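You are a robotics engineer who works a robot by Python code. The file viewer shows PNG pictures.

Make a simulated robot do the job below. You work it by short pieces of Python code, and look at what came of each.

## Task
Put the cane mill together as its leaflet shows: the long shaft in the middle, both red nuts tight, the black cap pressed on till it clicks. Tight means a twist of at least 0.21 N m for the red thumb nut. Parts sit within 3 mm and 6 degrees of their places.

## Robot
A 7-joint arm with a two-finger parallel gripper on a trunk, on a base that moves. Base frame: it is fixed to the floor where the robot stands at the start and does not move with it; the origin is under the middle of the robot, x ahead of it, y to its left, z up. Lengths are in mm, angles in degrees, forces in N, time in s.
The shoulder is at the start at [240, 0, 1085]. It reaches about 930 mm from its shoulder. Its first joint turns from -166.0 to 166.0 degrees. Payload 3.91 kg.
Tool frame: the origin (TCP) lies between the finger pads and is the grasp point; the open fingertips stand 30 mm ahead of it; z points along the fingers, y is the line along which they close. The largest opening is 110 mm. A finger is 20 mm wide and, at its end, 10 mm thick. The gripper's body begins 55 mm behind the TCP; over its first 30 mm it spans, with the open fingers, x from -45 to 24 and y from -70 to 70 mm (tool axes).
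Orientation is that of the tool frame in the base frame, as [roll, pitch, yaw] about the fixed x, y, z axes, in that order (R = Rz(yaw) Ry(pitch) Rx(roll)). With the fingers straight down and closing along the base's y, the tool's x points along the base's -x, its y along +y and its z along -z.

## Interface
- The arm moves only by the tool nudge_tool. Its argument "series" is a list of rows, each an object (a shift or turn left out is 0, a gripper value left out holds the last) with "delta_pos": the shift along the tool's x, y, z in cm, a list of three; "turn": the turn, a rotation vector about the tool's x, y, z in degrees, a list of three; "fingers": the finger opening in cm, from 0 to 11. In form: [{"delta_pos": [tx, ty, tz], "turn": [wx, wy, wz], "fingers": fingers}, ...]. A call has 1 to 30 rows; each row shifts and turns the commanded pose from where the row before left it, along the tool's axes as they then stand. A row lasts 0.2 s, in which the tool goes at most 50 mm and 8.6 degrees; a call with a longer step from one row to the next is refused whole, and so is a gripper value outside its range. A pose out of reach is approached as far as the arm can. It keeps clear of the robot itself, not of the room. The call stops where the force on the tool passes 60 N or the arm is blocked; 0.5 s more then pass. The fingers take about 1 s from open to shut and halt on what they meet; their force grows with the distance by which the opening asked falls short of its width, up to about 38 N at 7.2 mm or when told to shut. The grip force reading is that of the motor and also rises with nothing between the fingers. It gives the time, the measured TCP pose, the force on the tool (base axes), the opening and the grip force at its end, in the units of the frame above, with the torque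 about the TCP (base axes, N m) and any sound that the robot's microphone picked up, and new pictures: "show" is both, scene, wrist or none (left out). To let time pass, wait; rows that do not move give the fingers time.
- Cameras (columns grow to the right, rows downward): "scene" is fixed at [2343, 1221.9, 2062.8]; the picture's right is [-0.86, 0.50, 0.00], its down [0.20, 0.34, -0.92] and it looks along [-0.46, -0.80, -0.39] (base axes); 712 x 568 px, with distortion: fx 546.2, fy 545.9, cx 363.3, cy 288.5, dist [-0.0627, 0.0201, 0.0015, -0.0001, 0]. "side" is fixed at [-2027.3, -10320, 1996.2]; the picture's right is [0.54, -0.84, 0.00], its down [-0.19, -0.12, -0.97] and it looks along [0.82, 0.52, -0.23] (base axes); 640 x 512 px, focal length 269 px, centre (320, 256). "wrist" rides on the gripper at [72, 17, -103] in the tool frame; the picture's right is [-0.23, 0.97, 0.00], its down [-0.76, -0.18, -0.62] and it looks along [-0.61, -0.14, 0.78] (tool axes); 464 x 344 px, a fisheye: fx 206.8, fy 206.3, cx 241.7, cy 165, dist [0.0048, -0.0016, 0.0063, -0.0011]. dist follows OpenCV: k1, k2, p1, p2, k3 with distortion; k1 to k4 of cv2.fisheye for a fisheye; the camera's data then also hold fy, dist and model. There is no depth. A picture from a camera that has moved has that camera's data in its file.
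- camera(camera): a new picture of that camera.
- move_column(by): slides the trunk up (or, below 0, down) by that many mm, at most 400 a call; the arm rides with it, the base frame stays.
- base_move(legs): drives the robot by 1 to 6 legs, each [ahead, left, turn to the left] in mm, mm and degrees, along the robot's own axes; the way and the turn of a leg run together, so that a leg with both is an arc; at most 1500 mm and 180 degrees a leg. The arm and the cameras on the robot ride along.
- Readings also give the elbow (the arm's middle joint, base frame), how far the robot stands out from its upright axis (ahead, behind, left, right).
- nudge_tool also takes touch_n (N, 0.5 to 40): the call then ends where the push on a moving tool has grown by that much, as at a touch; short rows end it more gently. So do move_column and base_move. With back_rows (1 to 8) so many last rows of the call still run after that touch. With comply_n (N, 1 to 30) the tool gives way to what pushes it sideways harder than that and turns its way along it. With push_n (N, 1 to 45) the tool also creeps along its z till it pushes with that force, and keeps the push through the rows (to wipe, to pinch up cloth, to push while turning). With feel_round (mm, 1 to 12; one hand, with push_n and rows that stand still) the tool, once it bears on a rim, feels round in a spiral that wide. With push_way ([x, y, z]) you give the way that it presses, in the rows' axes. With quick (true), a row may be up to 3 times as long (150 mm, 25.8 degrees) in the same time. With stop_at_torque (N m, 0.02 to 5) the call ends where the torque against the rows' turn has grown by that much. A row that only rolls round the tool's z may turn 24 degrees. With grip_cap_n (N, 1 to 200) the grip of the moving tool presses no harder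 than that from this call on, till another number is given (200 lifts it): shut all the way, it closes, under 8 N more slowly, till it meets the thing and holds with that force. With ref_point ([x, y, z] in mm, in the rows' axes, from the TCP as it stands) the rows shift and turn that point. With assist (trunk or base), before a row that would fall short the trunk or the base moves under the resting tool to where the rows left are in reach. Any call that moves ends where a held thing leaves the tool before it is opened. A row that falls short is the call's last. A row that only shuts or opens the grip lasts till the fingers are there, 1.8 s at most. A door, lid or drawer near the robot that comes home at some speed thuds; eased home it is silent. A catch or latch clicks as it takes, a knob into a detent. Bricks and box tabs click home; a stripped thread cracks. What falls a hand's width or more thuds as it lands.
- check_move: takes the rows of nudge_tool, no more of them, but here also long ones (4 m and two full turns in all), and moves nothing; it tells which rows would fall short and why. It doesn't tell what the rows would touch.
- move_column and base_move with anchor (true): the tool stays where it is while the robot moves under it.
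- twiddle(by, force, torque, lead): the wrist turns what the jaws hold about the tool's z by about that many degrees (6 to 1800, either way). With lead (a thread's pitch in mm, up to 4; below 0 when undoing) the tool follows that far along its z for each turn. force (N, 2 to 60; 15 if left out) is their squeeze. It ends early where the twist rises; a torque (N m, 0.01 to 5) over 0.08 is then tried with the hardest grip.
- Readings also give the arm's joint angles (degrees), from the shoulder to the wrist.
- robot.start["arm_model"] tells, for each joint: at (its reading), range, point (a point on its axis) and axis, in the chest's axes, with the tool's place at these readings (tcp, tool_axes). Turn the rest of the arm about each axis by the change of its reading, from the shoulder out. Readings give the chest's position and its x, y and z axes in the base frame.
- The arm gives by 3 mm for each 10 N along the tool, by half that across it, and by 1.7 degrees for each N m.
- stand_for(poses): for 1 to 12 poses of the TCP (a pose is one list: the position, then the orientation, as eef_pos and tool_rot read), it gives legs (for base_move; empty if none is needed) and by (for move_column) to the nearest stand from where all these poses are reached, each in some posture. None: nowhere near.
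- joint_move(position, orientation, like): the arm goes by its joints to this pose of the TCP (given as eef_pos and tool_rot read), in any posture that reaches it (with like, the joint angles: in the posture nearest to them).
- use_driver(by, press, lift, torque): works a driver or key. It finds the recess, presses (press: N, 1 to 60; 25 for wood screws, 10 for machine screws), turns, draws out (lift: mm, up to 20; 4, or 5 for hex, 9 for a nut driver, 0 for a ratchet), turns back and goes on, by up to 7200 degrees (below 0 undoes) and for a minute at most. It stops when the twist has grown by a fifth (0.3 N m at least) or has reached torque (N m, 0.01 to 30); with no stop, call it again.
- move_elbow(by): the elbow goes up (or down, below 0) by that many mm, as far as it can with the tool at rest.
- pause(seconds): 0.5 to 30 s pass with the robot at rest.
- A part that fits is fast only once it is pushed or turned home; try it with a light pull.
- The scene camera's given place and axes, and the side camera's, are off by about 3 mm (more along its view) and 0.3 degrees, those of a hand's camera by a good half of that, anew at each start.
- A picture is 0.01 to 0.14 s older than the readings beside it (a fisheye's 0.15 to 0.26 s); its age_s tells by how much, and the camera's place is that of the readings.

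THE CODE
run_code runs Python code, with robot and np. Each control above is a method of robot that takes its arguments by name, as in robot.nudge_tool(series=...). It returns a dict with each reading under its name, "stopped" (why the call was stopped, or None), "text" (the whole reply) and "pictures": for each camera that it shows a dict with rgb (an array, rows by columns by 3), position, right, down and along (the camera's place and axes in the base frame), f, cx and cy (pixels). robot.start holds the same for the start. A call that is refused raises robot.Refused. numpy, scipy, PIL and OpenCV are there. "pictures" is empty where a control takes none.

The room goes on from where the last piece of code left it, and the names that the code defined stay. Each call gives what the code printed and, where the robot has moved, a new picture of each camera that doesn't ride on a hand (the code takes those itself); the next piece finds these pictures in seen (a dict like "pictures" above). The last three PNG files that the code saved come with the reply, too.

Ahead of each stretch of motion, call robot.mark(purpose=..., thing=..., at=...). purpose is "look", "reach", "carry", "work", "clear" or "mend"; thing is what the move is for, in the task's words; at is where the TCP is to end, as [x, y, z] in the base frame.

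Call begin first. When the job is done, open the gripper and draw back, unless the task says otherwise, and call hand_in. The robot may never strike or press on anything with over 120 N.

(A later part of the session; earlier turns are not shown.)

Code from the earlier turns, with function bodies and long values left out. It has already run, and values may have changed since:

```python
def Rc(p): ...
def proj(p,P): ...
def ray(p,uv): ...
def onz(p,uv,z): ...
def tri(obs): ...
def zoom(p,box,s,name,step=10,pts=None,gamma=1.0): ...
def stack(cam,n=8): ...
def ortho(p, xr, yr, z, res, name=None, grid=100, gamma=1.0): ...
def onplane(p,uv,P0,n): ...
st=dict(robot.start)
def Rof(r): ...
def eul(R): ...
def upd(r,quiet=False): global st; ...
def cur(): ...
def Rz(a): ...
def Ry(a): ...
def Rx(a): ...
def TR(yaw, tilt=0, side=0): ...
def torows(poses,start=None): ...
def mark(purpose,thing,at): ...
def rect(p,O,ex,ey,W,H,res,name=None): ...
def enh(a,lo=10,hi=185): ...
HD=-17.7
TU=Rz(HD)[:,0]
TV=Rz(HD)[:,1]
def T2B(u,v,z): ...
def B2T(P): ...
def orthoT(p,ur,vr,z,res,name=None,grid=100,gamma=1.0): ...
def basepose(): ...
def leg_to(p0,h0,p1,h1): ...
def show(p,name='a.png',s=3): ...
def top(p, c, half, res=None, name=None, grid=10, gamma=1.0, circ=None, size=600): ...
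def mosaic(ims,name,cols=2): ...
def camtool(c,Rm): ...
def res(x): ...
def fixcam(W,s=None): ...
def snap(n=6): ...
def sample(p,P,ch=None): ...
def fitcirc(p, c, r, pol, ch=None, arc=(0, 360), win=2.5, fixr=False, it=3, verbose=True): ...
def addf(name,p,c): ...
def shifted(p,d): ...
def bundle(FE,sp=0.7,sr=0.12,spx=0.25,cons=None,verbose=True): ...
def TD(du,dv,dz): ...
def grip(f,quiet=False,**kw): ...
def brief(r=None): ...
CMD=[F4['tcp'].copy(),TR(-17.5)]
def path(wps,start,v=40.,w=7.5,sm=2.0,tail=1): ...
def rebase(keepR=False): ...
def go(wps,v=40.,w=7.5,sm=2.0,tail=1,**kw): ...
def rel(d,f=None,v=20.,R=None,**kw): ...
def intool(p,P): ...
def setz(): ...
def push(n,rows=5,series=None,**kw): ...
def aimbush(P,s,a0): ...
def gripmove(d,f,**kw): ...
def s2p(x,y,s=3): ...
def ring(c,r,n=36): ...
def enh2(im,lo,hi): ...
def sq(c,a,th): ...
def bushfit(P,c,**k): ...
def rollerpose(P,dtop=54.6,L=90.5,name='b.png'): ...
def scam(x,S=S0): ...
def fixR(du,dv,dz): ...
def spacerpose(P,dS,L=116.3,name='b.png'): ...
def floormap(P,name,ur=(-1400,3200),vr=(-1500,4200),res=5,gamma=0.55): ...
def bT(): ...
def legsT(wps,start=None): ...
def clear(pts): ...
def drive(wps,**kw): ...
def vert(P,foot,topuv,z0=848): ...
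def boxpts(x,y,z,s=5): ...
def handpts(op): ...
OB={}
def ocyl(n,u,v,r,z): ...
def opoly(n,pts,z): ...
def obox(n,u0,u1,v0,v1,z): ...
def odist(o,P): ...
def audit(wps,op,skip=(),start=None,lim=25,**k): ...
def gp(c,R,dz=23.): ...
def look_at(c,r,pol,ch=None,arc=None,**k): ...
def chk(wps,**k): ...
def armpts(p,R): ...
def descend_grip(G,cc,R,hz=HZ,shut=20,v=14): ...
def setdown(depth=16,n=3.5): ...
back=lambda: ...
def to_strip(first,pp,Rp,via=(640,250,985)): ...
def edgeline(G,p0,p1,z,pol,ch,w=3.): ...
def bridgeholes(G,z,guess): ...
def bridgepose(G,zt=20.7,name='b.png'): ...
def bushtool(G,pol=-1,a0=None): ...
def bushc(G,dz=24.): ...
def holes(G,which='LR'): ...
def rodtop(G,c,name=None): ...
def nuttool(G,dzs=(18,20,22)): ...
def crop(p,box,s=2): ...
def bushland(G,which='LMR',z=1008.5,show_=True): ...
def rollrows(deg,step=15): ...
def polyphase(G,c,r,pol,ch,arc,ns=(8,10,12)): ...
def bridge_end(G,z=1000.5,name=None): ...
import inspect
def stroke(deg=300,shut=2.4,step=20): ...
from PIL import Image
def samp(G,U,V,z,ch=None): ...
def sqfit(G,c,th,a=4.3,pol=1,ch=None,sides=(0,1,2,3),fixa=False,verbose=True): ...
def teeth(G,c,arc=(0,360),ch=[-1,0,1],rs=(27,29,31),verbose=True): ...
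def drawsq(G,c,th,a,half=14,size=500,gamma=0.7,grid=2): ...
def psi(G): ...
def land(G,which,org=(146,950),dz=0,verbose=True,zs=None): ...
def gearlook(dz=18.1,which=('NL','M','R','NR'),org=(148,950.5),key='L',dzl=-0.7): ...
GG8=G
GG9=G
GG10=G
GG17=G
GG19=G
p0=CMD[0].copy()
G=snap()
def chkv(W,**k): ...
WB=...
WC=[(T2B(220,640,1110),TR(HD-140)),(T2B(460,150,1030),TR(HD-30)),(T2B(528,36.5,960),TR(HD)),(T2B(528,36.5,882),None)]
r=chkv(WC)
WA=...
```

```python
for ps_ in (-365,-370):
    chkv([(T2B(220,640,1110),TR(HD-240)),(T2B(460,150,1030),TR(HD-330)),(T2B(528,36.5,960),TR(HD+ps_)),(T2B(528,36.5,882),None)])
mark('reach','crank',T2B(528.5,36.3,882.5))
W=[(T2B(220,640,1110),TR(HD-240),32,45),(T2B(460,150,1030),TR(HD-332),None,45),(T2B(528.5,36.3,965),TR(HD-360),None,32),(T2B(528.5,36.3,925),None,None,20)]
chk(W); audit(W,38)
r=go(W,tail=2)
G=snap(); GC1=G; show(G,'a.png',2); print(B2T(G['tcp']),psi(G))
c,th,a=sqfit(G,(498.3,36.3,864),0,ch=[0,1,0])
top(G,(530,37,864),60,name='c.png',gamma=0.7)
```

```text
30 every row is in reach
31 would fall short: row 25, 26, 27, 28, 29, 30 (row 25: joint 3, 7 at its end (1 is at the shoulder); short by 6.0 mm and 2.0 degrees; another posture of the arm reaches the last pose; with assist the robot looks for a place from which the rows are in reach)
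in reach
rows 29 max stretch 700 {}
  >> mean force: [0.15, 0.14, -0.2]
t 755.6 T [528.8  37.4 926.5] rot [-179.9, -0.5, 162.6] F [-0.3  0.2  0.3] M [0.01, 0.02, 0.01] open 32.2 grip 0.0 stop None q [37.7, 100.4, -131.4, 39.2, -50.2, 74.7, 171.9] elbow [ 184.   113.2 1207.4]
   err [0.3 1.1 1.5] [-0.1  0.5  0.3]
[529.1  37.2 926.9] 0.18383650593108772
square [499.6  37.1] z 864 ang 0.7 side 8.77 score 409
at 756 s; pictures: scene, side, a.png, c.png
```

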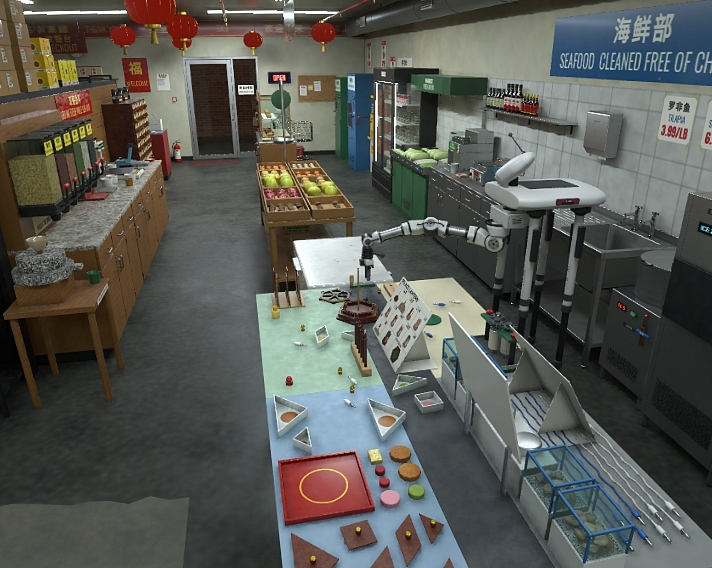

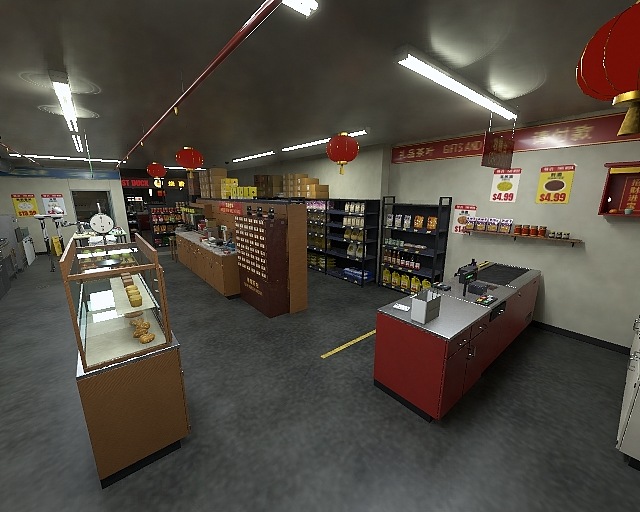

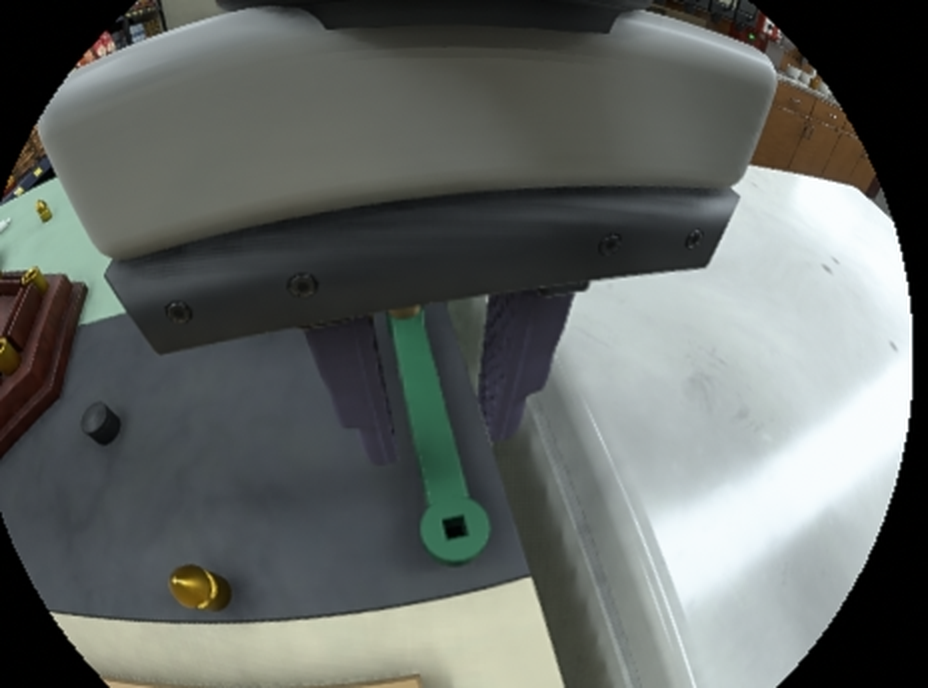

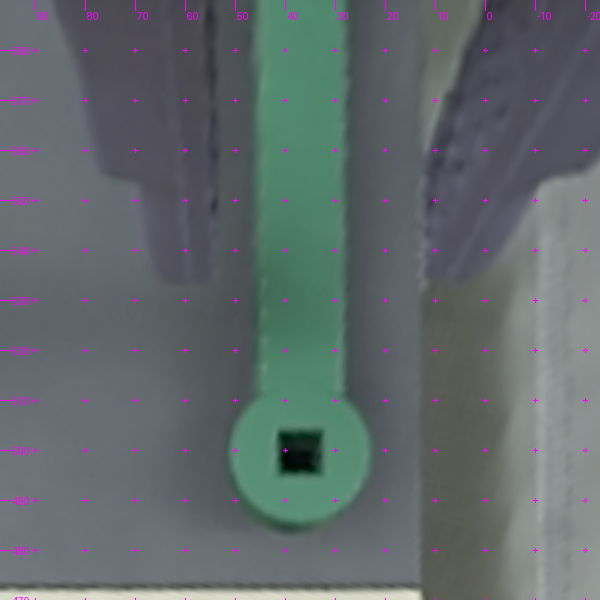

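```python
p0=CMD[0].copy()
r=go([(p0+TD(0,-0.2,-25),None,30,15),(p0+TD(0,-0.2,-42.5),None,None,10)],tail=2)
G=snap(); GC2=G; print(B2T(G['tcp']),psi(G))
c,th,a=sqfit(G,(499.3,37,864),0,ch=[0,1,0]); e=intool(G,T2B(*c)); print(e)
if abs(e[1])<3 and abs(st['wrist_force'][2])<4 and B2T(G['tcp'])[2]<886:
    d=CMD[1]@np.array([0,e[1]*0.6,0]); gripmove((d@TU,d@TV,d[2]),8)
G=snap(); GC3=G; show(G,'a.png',2); print(B2T(G['tcp']),psi(G))
c,th,a=sqfit(G,(499.3,37,864),0,ch=[0,1,0]); print(intool(G,T2B(*c)))
drawsq(G,c,th,a,half=18).save('b.png')
```

```text
>> mean force: [-0.06, -0.63, 0.36]
t 757.3 T [529.8  38.5 882.7] rot [-179.9, -0.3, 162.5] F [-0.1 -0.4 -0.1] M [0.03, -0.01, 0.0] open 30.1 grip 0.1 stop None q [37.2, 95.1, -128.8, 36.4, -54.6, 72.9, 171.9] elbow [ 188.4  118.3 1174.1]
   err [1.3 2.4 0.2] [-0.1  0.3  0.2]
[530.   38.1 883.1] 0.17556071955550512
square [498.3  36.7] z 864 ang -0.7 side 8.92 score 427
[31.5 -1.2 19.2]
t 758.9 T [530.   36.5 883.6] rot [-179.9, -0.3, 162.5] F [0.5 0.5 0.6] M [0.02, -0.07, -0.01] open 17.4 grip 34.2 stop None q [37.2, 95.1, -128.8, 36.3, -54.5, 73.0, 171.7] elbow [ 190.9  113.2 1175.5]
[530.3  36.9 883.7] 0.17893942207455155
square [499.3  36.4] z 864 ang 0.5 side 8.98 score 404
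[30.9 -0.4 19.8]
at 759 s; pictures: scene, side, a.png, b.png
```

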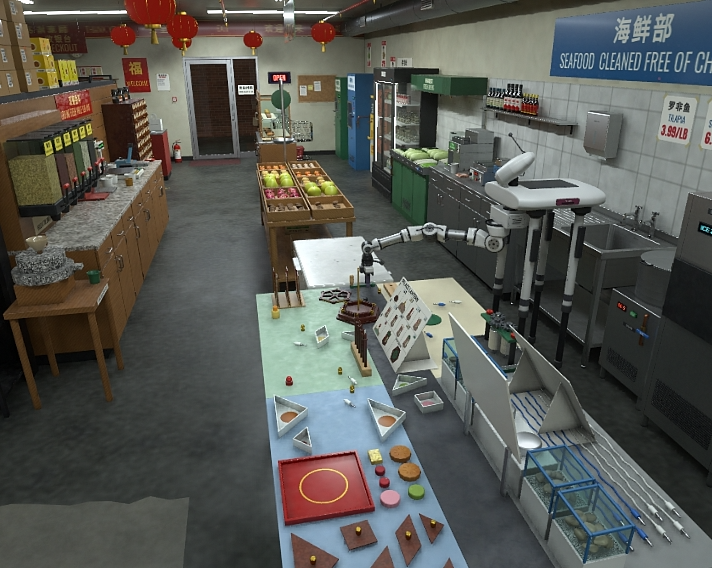

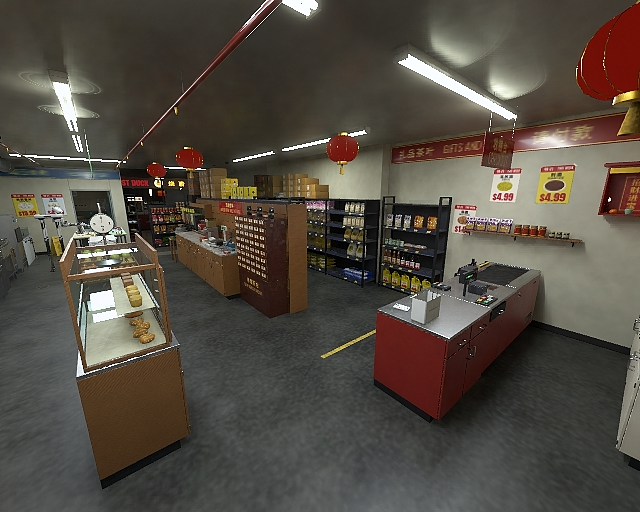

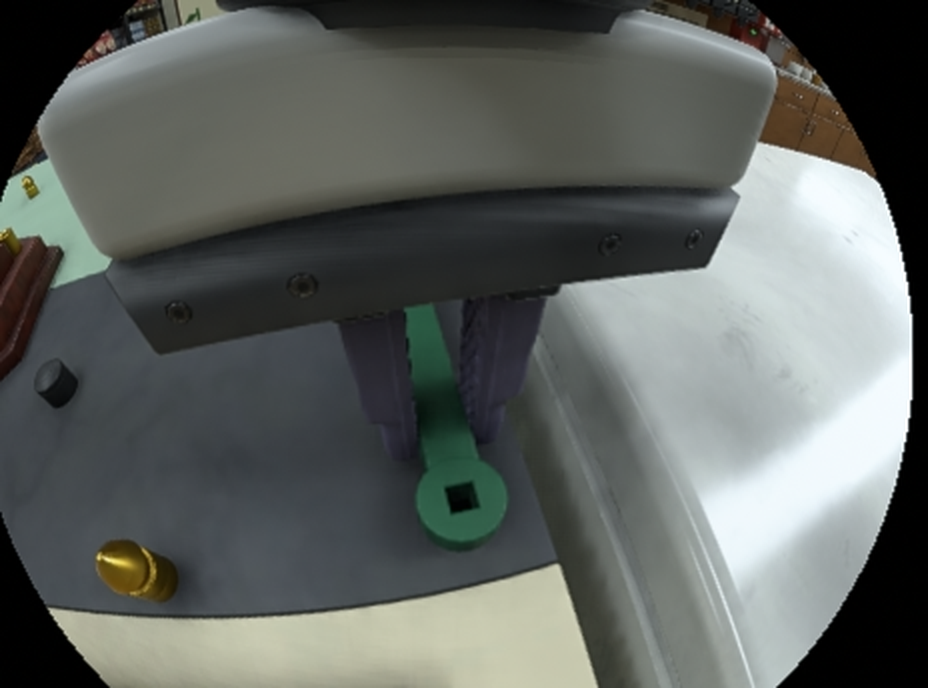

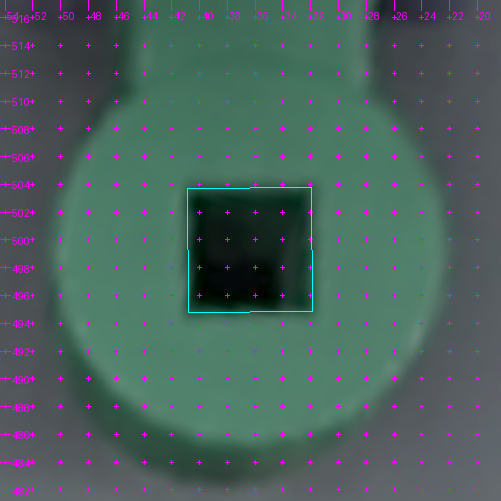

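```python
p0=CMD[0].copy()
for k in ('crankS','crank handleS'): OB.pop(k,None)
_hp=handpts
def handpts(op):
    P=_hp(op); X=np.array([[x,y,z] for x in (45,20,-20,-60,-110) for y in (-14,14) for z in (20,36)]+[[-96+dx,dy,-45] for dx in(-12,12) for dy in (-12,12)],float)
    return np.vstack([P,X])
mark('carry','crank',T2B(167,919.4,1071.5))
W=[(p0+[0,0,55],None,None,22),(T2B(490,70,1020),TR(HD-335),None,40),(T2B(390,250,1095),TR(HD-265),None,40),(T2B(280,500,1115),TR(HD-195),None,40),(T2B(200,740,1118),TR(HD-130),None,40),(T2B(168,900,1118),TR(HD-90.6),None,35),(T2B(167,919,1114),None,None,15),(T2B(167,919.3,1106),None,None,8)]
chk(W); audit(W,17,w=8)
handpts=_hp
r=go(W,w=8,tail=3)
G=snap(); GC4=G; show(G,'a.png',2); t=B2T(G['tcp']); print(t,psi(G))
h=B2T(G['tcp']+G['R']@np.array([30.9,-0.4,19.8])); c,th,a=sqfit(G,h,0,ch=[0,1,0]); print(intool(G,T2B(*c)))
top(G,(160,945,1019.6),75,name='c.png',gamma=0.8); drawsq(G,c,th,a,half=18).save('b.png')
```

```text
in reach
rows 42 max stretch 704 {('shaftM', 'hand'): (13, 40)}
  >> mean force: [-0.09, 0.15, -1.34]
t 768.6 T [ 165.5  920.9 1107.9] rot [-179.9, 0.0, 72.1] F [-0.1 -0.4 -1.3] M [0.09, -0.05, -0.02] open 17.4 grip 34.9 stop None q [-40.5, 102.8, -88.2, 48.0, -81.4, 99.8, -0.2] elbow [ 128.   567.2 1245.7]
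   err [-1.5  1.6  1.9] [0.  0.1 0.4]
[ 165.4  920.2 1108.7] -90.1712518269064
square [165.1 951.6] z 1089.0 ang -1.4 side 9.53 score 316
[31.3 -0.3 19.8]
at 769 s; pictures: scene, side, a.png, c.png, b.png
```

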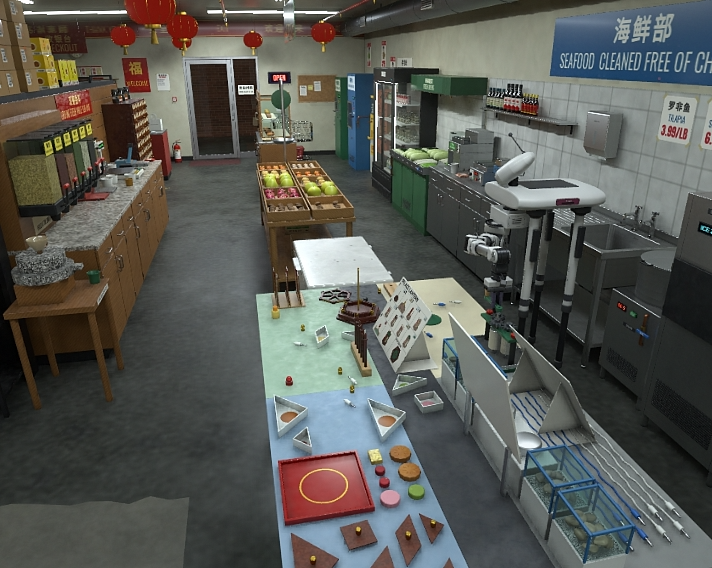

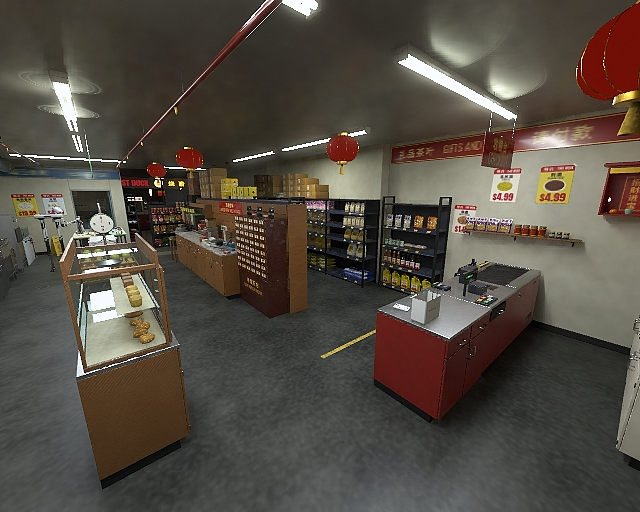

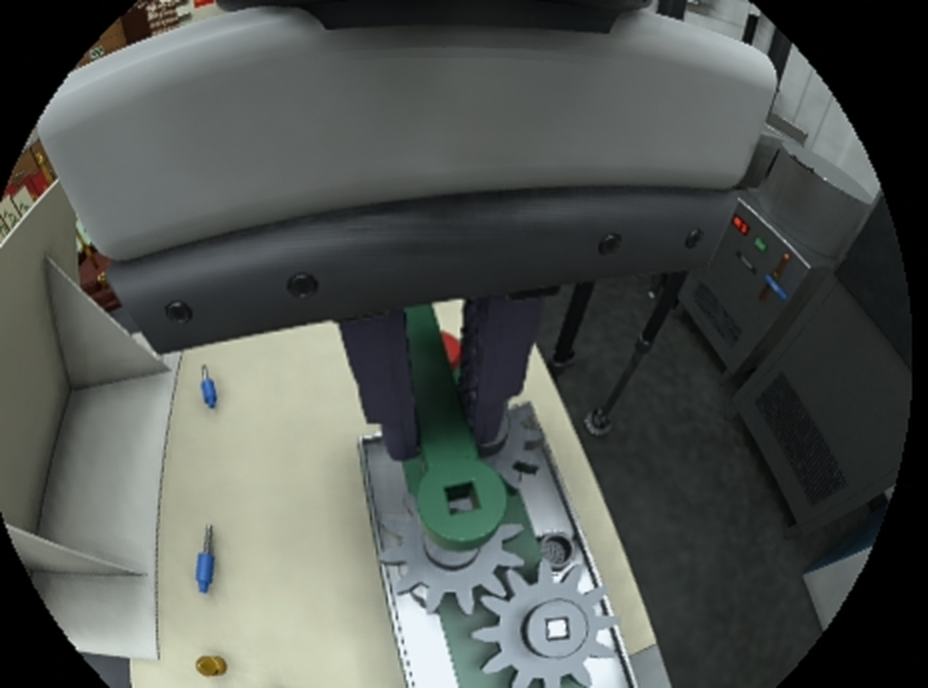

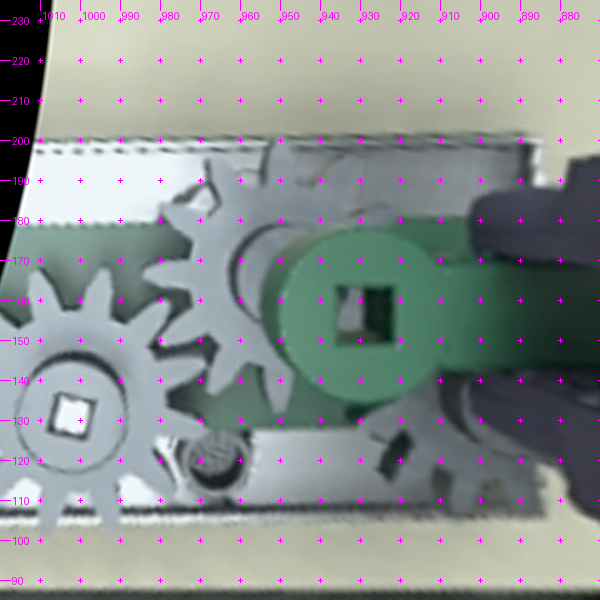

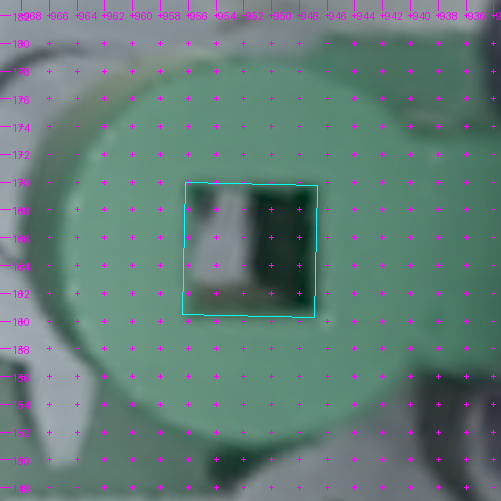

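```python
def crankmeas(G,verbose=True):
    h=B2T(G['tcp']+G['R']@np.array([31,-0.3,19.8])); ch_,rh=fitcirc(G,h,14,-1,[-1,1,0],arc=(-60,240),win=2)
    cl,thl,al=sqfit(G,(134,1001.5,1032),-13,a=3.7,pol=-1)
    cL,rL=fitcirc(G,(cl[0],cl[1],1035.6),12.5,-1,None,arc=(-70,70),win=2,fixr=True)
    cm,rm=fitcirc(G,(166,950.3,1035.6),12.5,-1,None,arc=(20,160),win=2.5,fixr=True)
    mosaic([top(G,(166,955,1035.6),22,size=450,grid=5,circ=[(cm[0],cm[1],rm)]),drawsq(G,cl,thl,al,half=16,size=450,gamma=1)],'b.png')
    print('M from L',np.round(cl[:2]+[30.7,-51.6],2),'M hub',np.round(cm[:2],2),'hole',np.round(ch_[:2],2), 'in tool',np.round(intool(G,T2B(*ch_)),2))
crankmeas(G)
top(G,(166,950,1019.6),42,name='c.png',gamma=1.3,grid=5,circ=[(166,950.3,34.5)])
```

```text
circle [ 165.1  951.4 1089. ] r 14.24 rms 0.15 n 59
square [ 134.2 1001.4] z 1032 ang -12.0 side 7.17 score 870
circle [ 135.  1001.3 1035.6] r 12.50 rms 0.16 n 28
circle [ 166.6  950.8 1035.6] r 12.50 rms 0.15 n 24
M from L [164.9 949.8] M hub [166.6 950.8] hole [165.1 951.4] in tool [31.1 -0.4 19.8]
at 769 s; pictures: b.png, c.png
```

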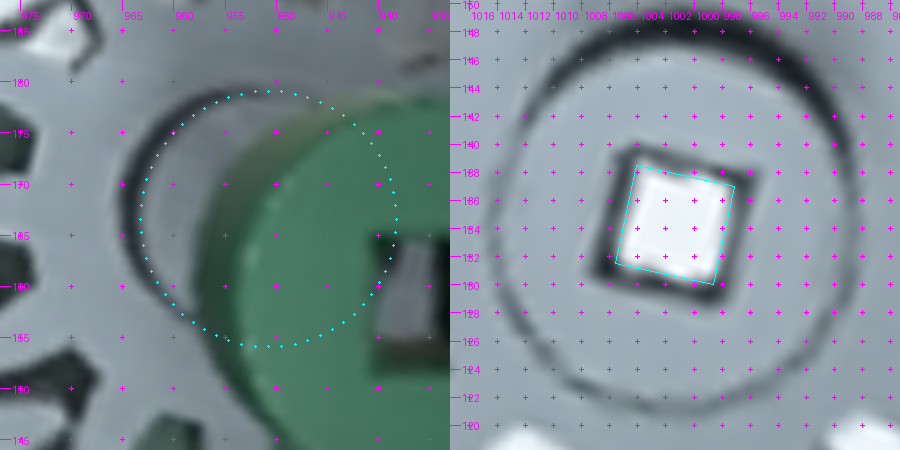

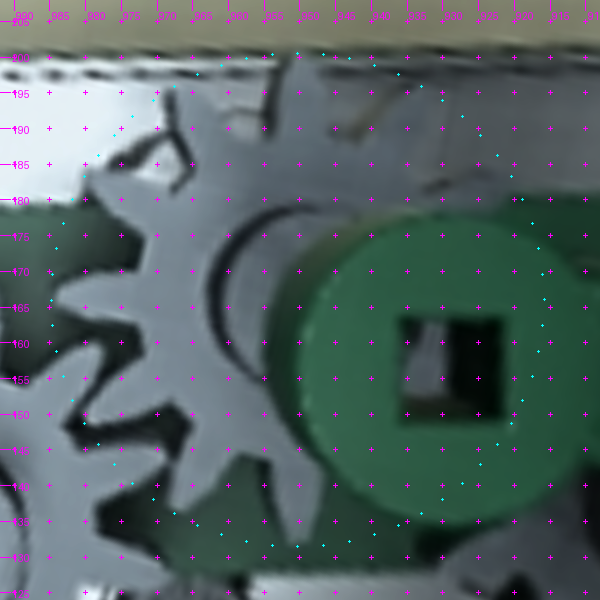

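```python
p0=CMD[0].copy()
r=go([(p0+TD(0.5,-1.2,-5),None,None,3),(p0+TD(0.5,-1.2,-22),None,None,2.5),(p0+TD(0.5,-1.2,-38),None,None,3)],sm=0,tail=2,touch_n=4)
if r['stopped']: setz()
G=snap(); GC5=G; show(G,'a.png',2); t=B2T(G['tcp']); print(t,psi(G))
h=B2T(G['tcp']+G['R']@np.array([31,-0.3,19.8])); ch_,rh=fitcirc(G,h,14,-1,[-1,1,0],arc=(-60,240),win=2); print(intool(G,T2B(*ch_)))
top(G,ch_,22,name='b.png',grid=5)
```

```text
>> mean force: [-0.42, -0.18, -0.76]
t 772.0 T [ 167.2  919.4 1068.8] rot [-179.9, -0.1, 72.0] F [ 0.2 -0.6  0.2] M [0.09, -0.02, -0.01] open 17.4 grip 33.7 stop None q [-38.7, 99.9, -89.3, 51.9, -82.5, 96.5, 1.5] elbow [ 139.9  559.2 1229.4]
   err [-0.3  1.3  0.8] [0.1 0.1 0.3]
[ 166.9  918.6 1069.3] -90.33030625146418
circle [ 166.7  949.7 1049.7] r 14.17 rms 0.19 n 59
[31.1 -0.3 19.8]
at 772 s; pictures: scene, side, a.png, b.png
```

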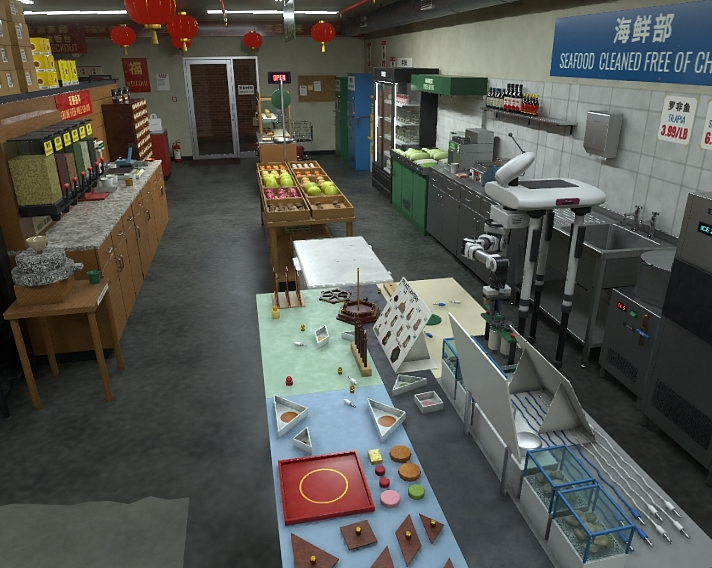

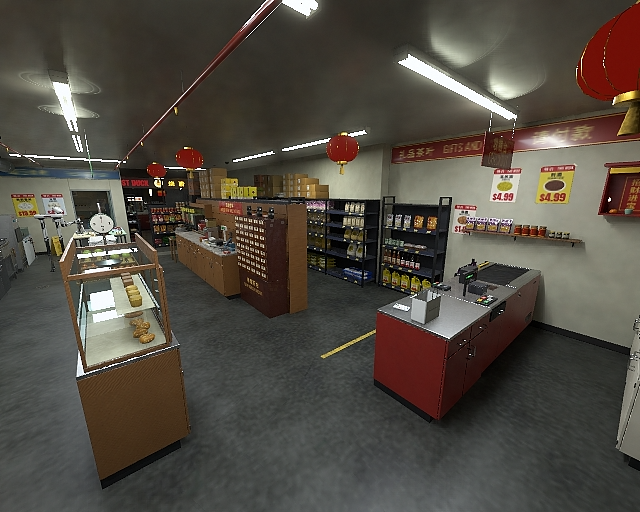

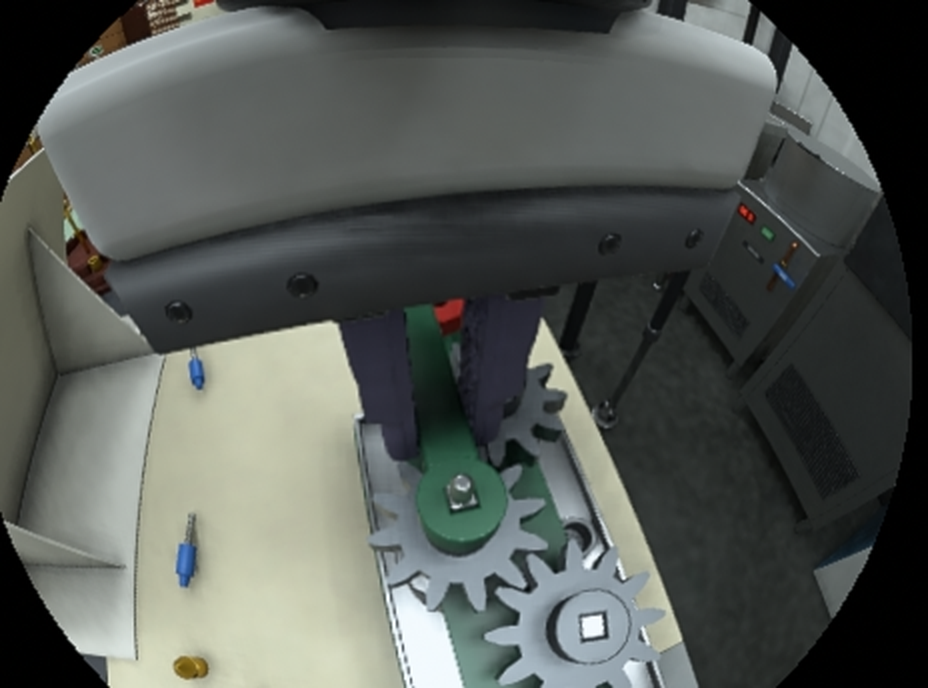

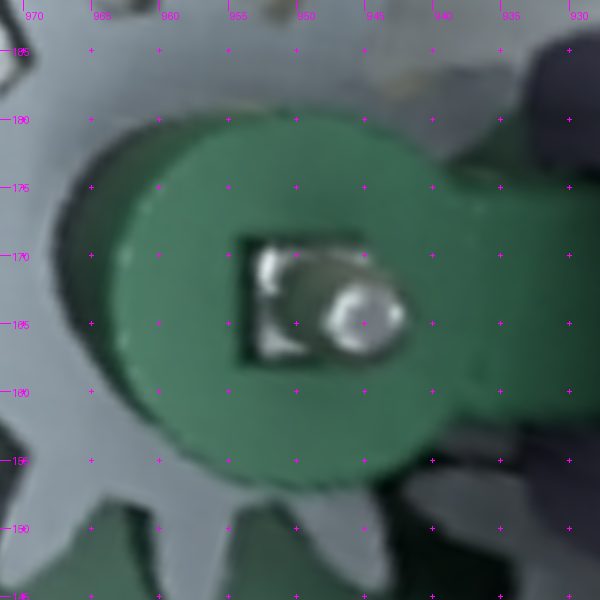

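```python
p0=CMD[0].copy()
r=go([(p0+TD(0,0,-3),None,None,1.5)],sm=0,tail=2,touch_n=2.5)
if r['stopped']: setz()
```

```text
>> stopped in row 3: the force on the tool changed by as much as was asked; the commanded pose now lies on the row's line, as far along as the tool got
STOPPED stopped in row 3: the force on the tool changed by as much as was asked; the commanded pose now lies on the row's line, as far along as the tool got
t 773.1 T [ 165.7  918.5 1068.8] rot [-179.9, -0.2, 72.0] F [ 1.1 -0.4  0.1] M [0.12, -0.07, -0.03] open 17.4 grip 34.4 stop stopped in row 3: the force on the tool changed by as much as was asked; the commanded pose now lies on the row's line, as far along as the tool got q [-38.5, 99.9, -89.3, 52.2, -82.5, 96.4, 1.7] elbow [ 142.6  560.1 1225.2]
   err [-1.8  0.4  3.8] [0.2 0.1 0.3]
at 773 s; pictures: scene, side
```

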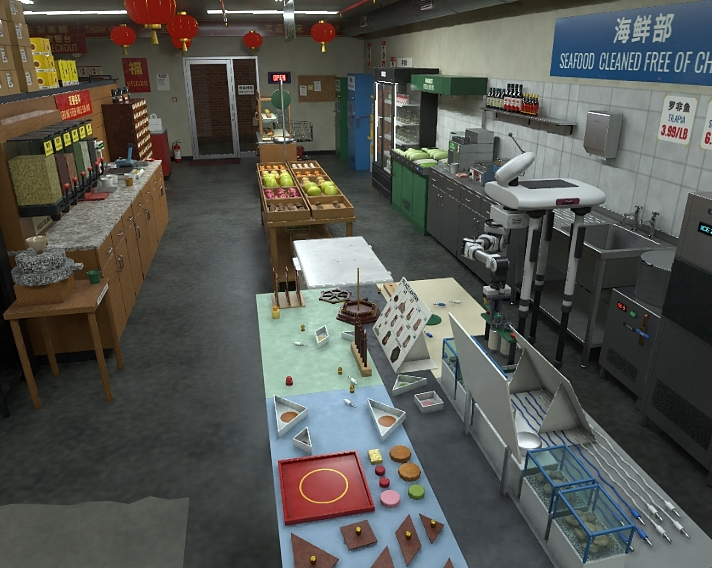

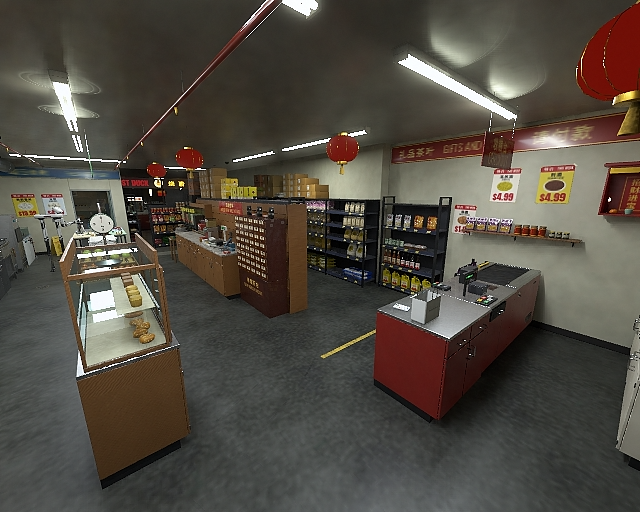

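```python
mark('clear','crank',T2B(167,919,1118))
grip(32,True)
p0=CMD[0].copy()
r=go([(p0+[0,0,46],None,None,18)],tail=2)
G=snap(); GC6=G; show(G,'a.png',2); print(B2T(G['tcp']))
top(G,(160,930,1050),60,name='c.png',gamma=0.8)
ims=[]
for q in (GG8,GG10,GG17,GG19,GC1,GC3):
    cam=B2T(q['position']); a=np.degrees(np.arctan2(232-cam[1],587-cam[0]))
    ims.append(top(q,(587,232,864),22,size=330,grid=5,gamma=0.5)); print(cam)
mosaic(ims,'b.png',cols=3)
ocyl('crank handle',167,823,14,1114); obox('crank arm',157,177,812,965,1052) if False else None
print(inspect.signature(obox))
```

```text
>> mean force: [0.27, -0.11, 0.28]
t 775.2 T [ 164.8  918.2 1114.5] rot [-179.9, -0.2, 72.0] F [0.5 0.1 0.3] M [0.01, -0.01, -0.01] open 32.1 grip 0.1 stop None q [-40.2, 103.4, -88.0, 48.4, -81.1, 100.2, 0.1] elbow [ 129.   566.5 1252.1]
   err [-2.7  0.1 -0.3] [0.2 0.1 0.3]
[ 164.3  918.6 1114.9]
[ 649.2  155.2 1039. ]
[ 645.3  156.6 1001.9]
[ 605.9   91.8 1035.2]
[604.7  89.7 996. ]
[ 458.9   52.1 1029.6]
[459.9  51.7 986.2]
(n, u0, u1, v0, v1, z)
at 775 s; pictures: scene, side, a.png, c.png, b.png
```

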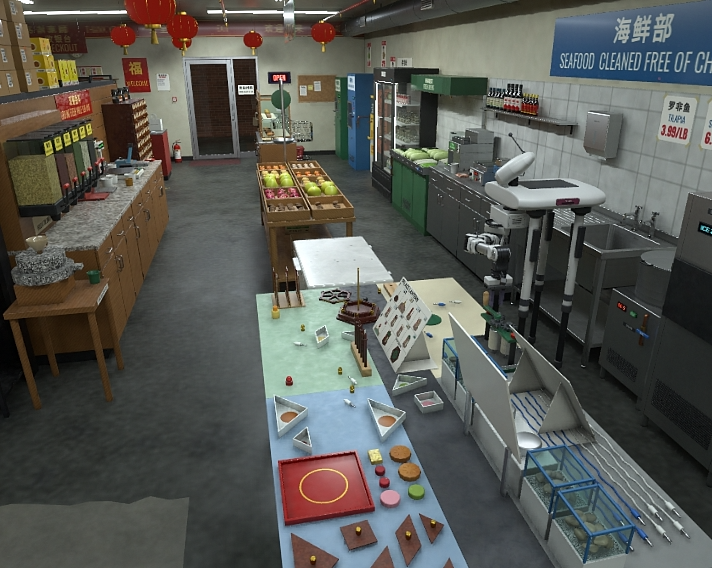

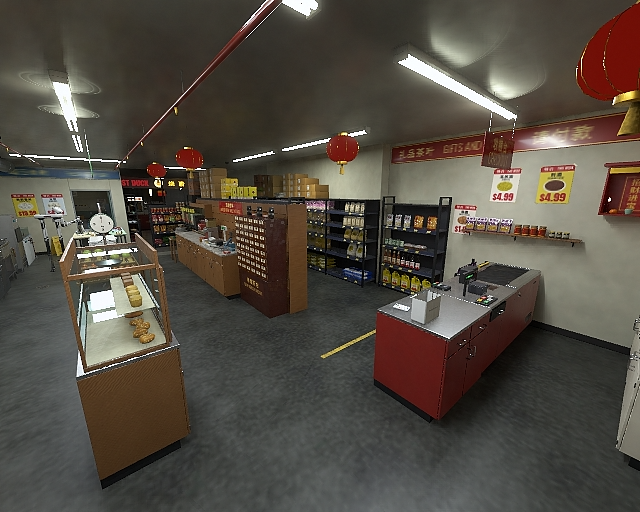

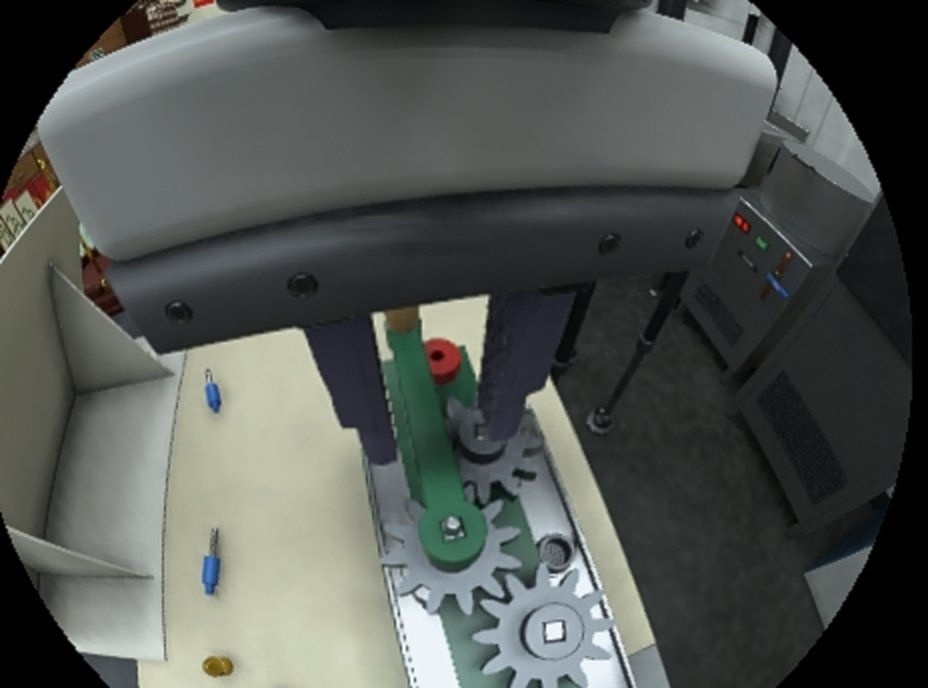

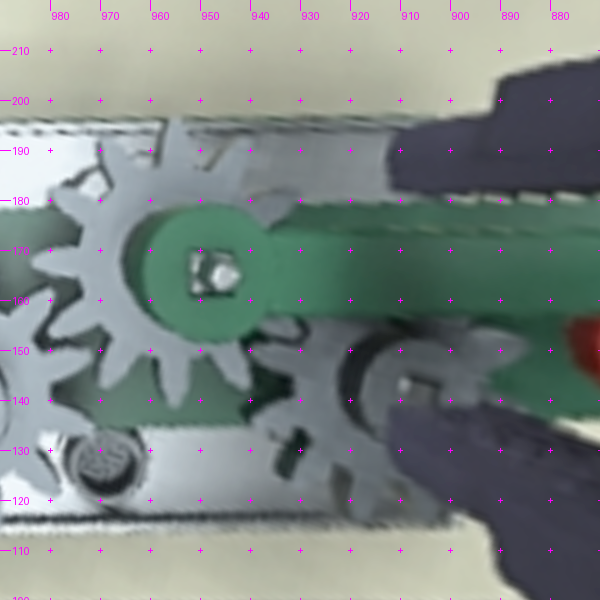

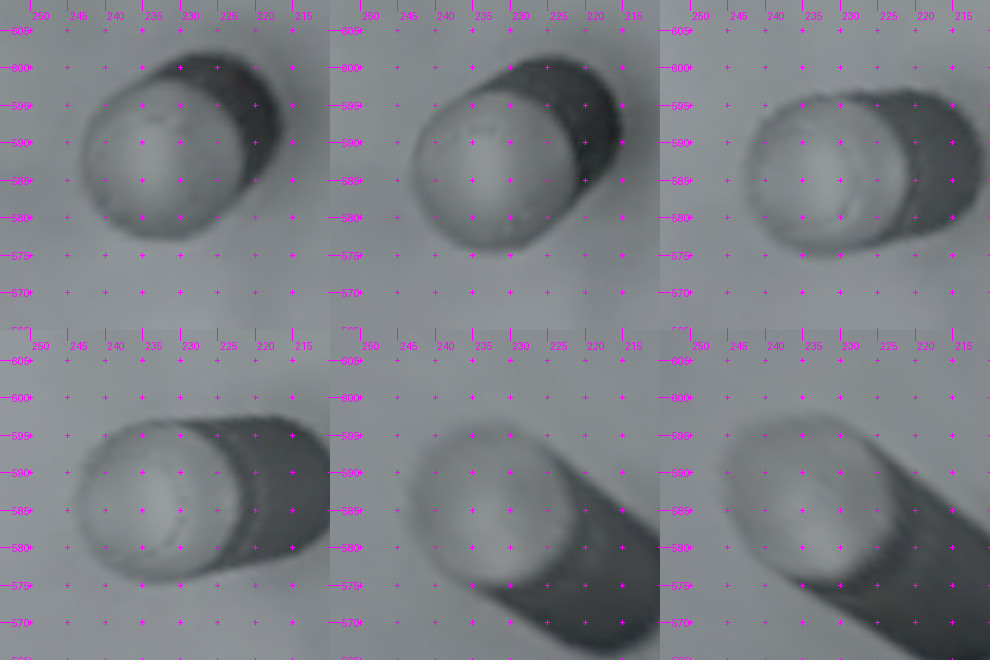

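```python
cl,thl,al=sqfit(G,(134,1001.5,1032),-13,a=3.7,pol=-1)
chb,rh=fitcirc(G,(165.3,948,1049.5),14,-1,[-1,1,0],arc=(-60,240),win=2)
ims=[top(G,(165,949,1061.5),10,size=400,grid=1,gamma=1.2),top(G,(165,949,1050),10,size=400,grid=1,gamma=1.2)]
mosaic(ims,'c.png')
obox('crank arm',157,177,812,965,1052)
mark('reach','black cap',T2B(586.5,232,884))
W=[(T2B(235,865,1116),None,36,30),(T2B(290,640,1110),None,None,45),(T2B(520,290,1030),None,None,45),(T2B(586.5,232,965),None,None,32),(T2B(586.5,232,925),None,None,20)]
chk(W); audit(W,32)
```

```text
square [ 133.4 1001. ] z 1032 ang -11.8 side 7.30 score 840
circle [ 165.2  947.7 1049.5] r 14.01 rms 0.20 n 59
in reach
rows 26 max stretch 706 {('crank handle', 'hand'): (22, 3)}
at 775 s; pictures: scene, side, c.png
```

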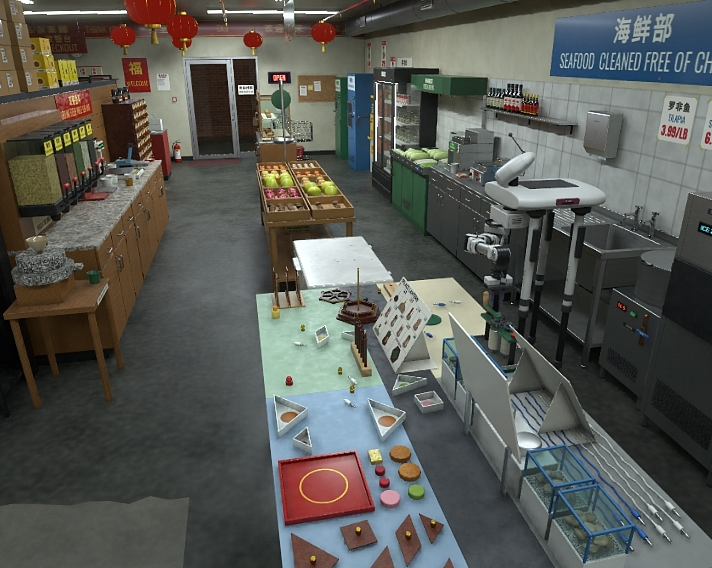

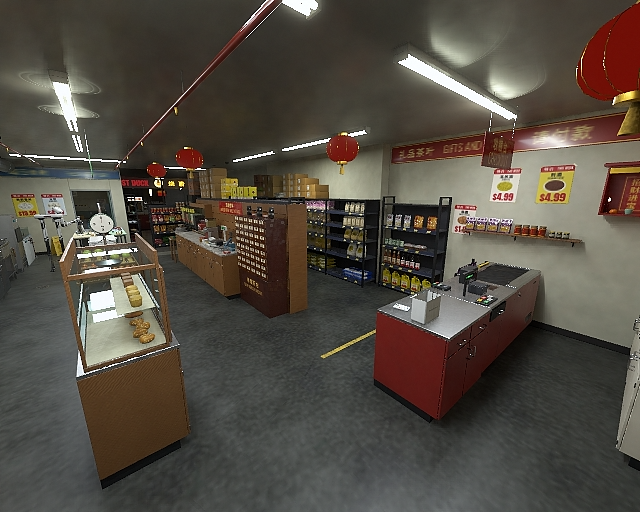

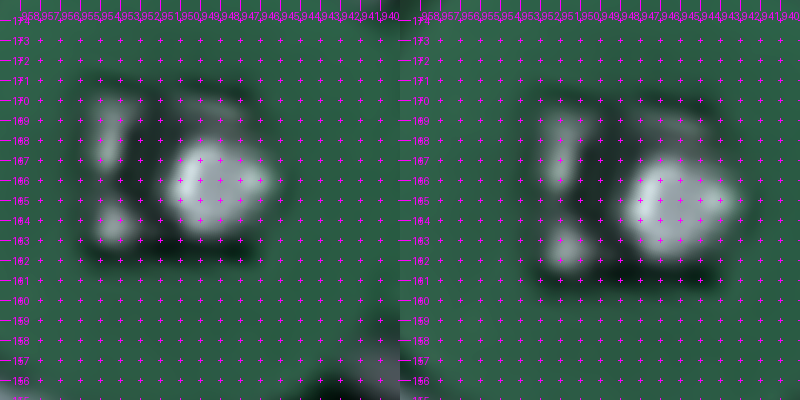

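```python
W=[(T2B(245,870,1118),None,36,30),(T2B(290,640,1110),None,None,45),(T2B(520,290,1030),None,None,45),(T2B(586.5,232,965),None,None,32),(T2B(586.5,232,925),None,None,20)]
chk(W); audit(W,32,lim=40)
r=go(W,tail=2)
G=snap(); GK1=G; show(G,'a.png',2); print(B2T(G['tcp']),psi(G))
cc,rc=fitcirc(G,(586.5,232,864),11,0,None,win=3)
top(G,(586.5,232,864),22,name='b.png',grid=5,gamma=0.5,circ=[(cc[0],cc[1],rc)])
```

```text
in reach
rows 27 max stretch 706 {('shaftM', 'hand'): (31, 0), ('crank arm', 'hand'): (33, 0), ('crank handle', 'hand'): (33, 4), ('capS', 'hand'): (31, 25)}
  >> mean force: [0.18, -0.28, 0.3]
t 780.9 T [587.  235.1 921.5] rot [-179.9, -0.2, 72.0] F [-0.3  0.1  0.3] M [0.0, -0.01, -0.03] open 36.1 grip 0.2 stop None q [24.0, 86.8, -90.3, 35.0, -91.4, 87.3, -78.5] elbow [ 229.5  197.8 1143. ]
   err [ 0.5  3.1 -3.5] [0.2 0.1 0.3]
[587.  234.7 921.7] -90.32841785333335
circle [586.4 232.6 864. ] r 10.93 rms 0.39 n 72
at 781 s; pictures: scene, side, a.png, b.png
```

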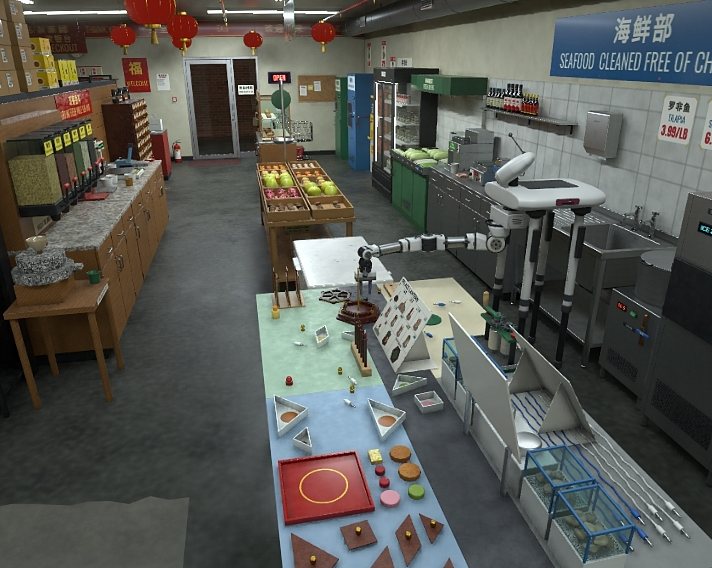

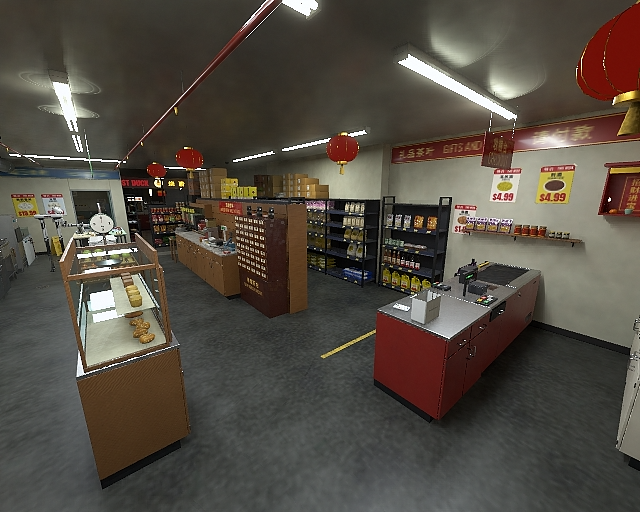

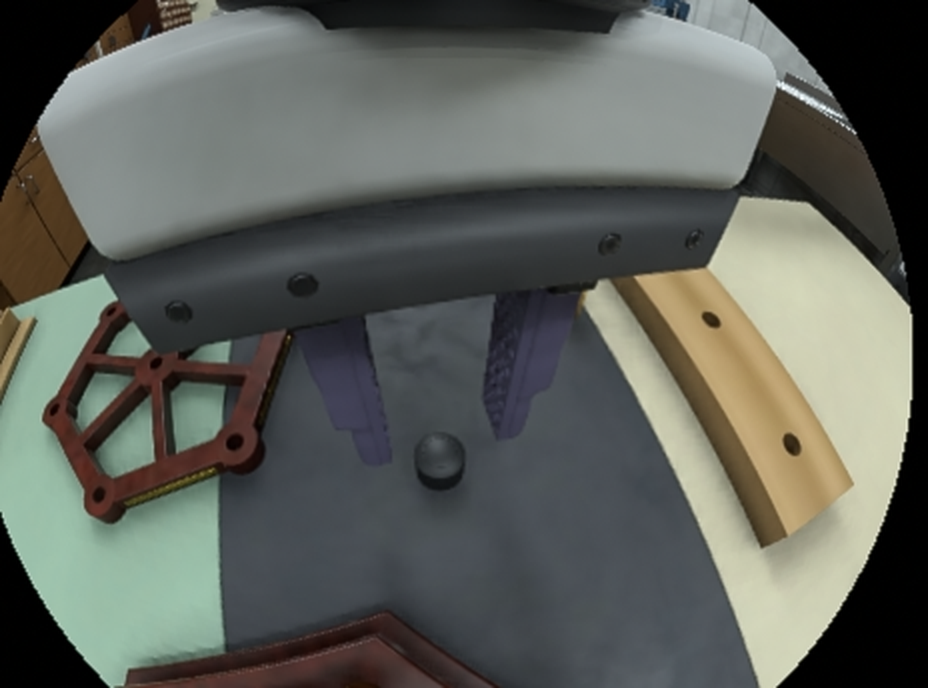

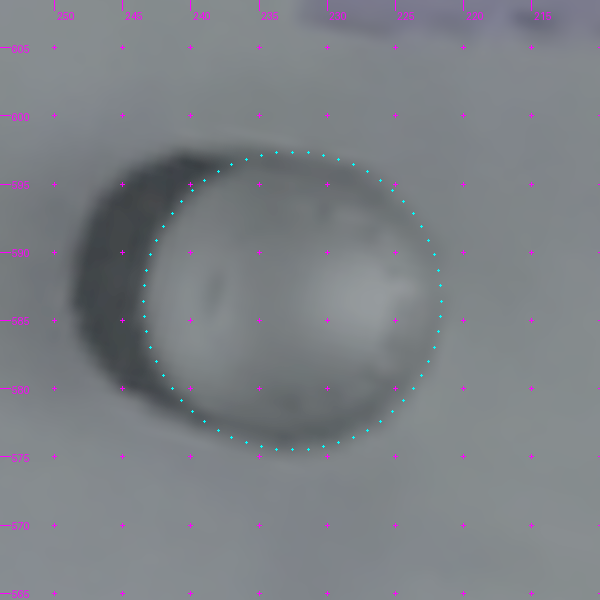

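```python
p0=CMD[0].copy()
r=go([(p0+TD(-0.5,-1.8,-20),None,33,14),(p0+TD(-0.5,-1.8,-38.5),None,None,10)],tail=2)
G=snap(); GK2=G; show(G,'a.png',2); print(B2T(G['tcp']),psi(G))
cc,rc=fitcirc(G,(586.5,232.5,864),11,0,None,win=2.5); print(intool(G,T2B(*cc)))
top(G,(586.5,232,864),22,name='b.png',grid=5,gamma=0.5,circ=[(cc[0],cc[1],rc)])
```

```text
>> mean force: [0.24, -0.27, -0.04]
t 782.6 T [586.1 234.1 883.6] rot [-179.9, -0.2, 72.0] F [ 0.  -1.1 -0.4] M [0.0, -0.02, 0.02] open 33.4 grip 0.0 stop None q [23.5, 84.0, -91.2, 33.6, -92.2, 84.3, -79.2] elbow [ 224.9  202.4 1126.6]
   err [ 0.1  3.9 -2.9] [0.2 0.1 0.3]
[586.4 233.2 884.1] -90.35763206661069
circle [586.5 231.4 864. ] r 10.89 rms 0.36 n 71
[-1.9  0.2 20.1]
at 783 s; pictures: scene, side, a.png, b.png
```

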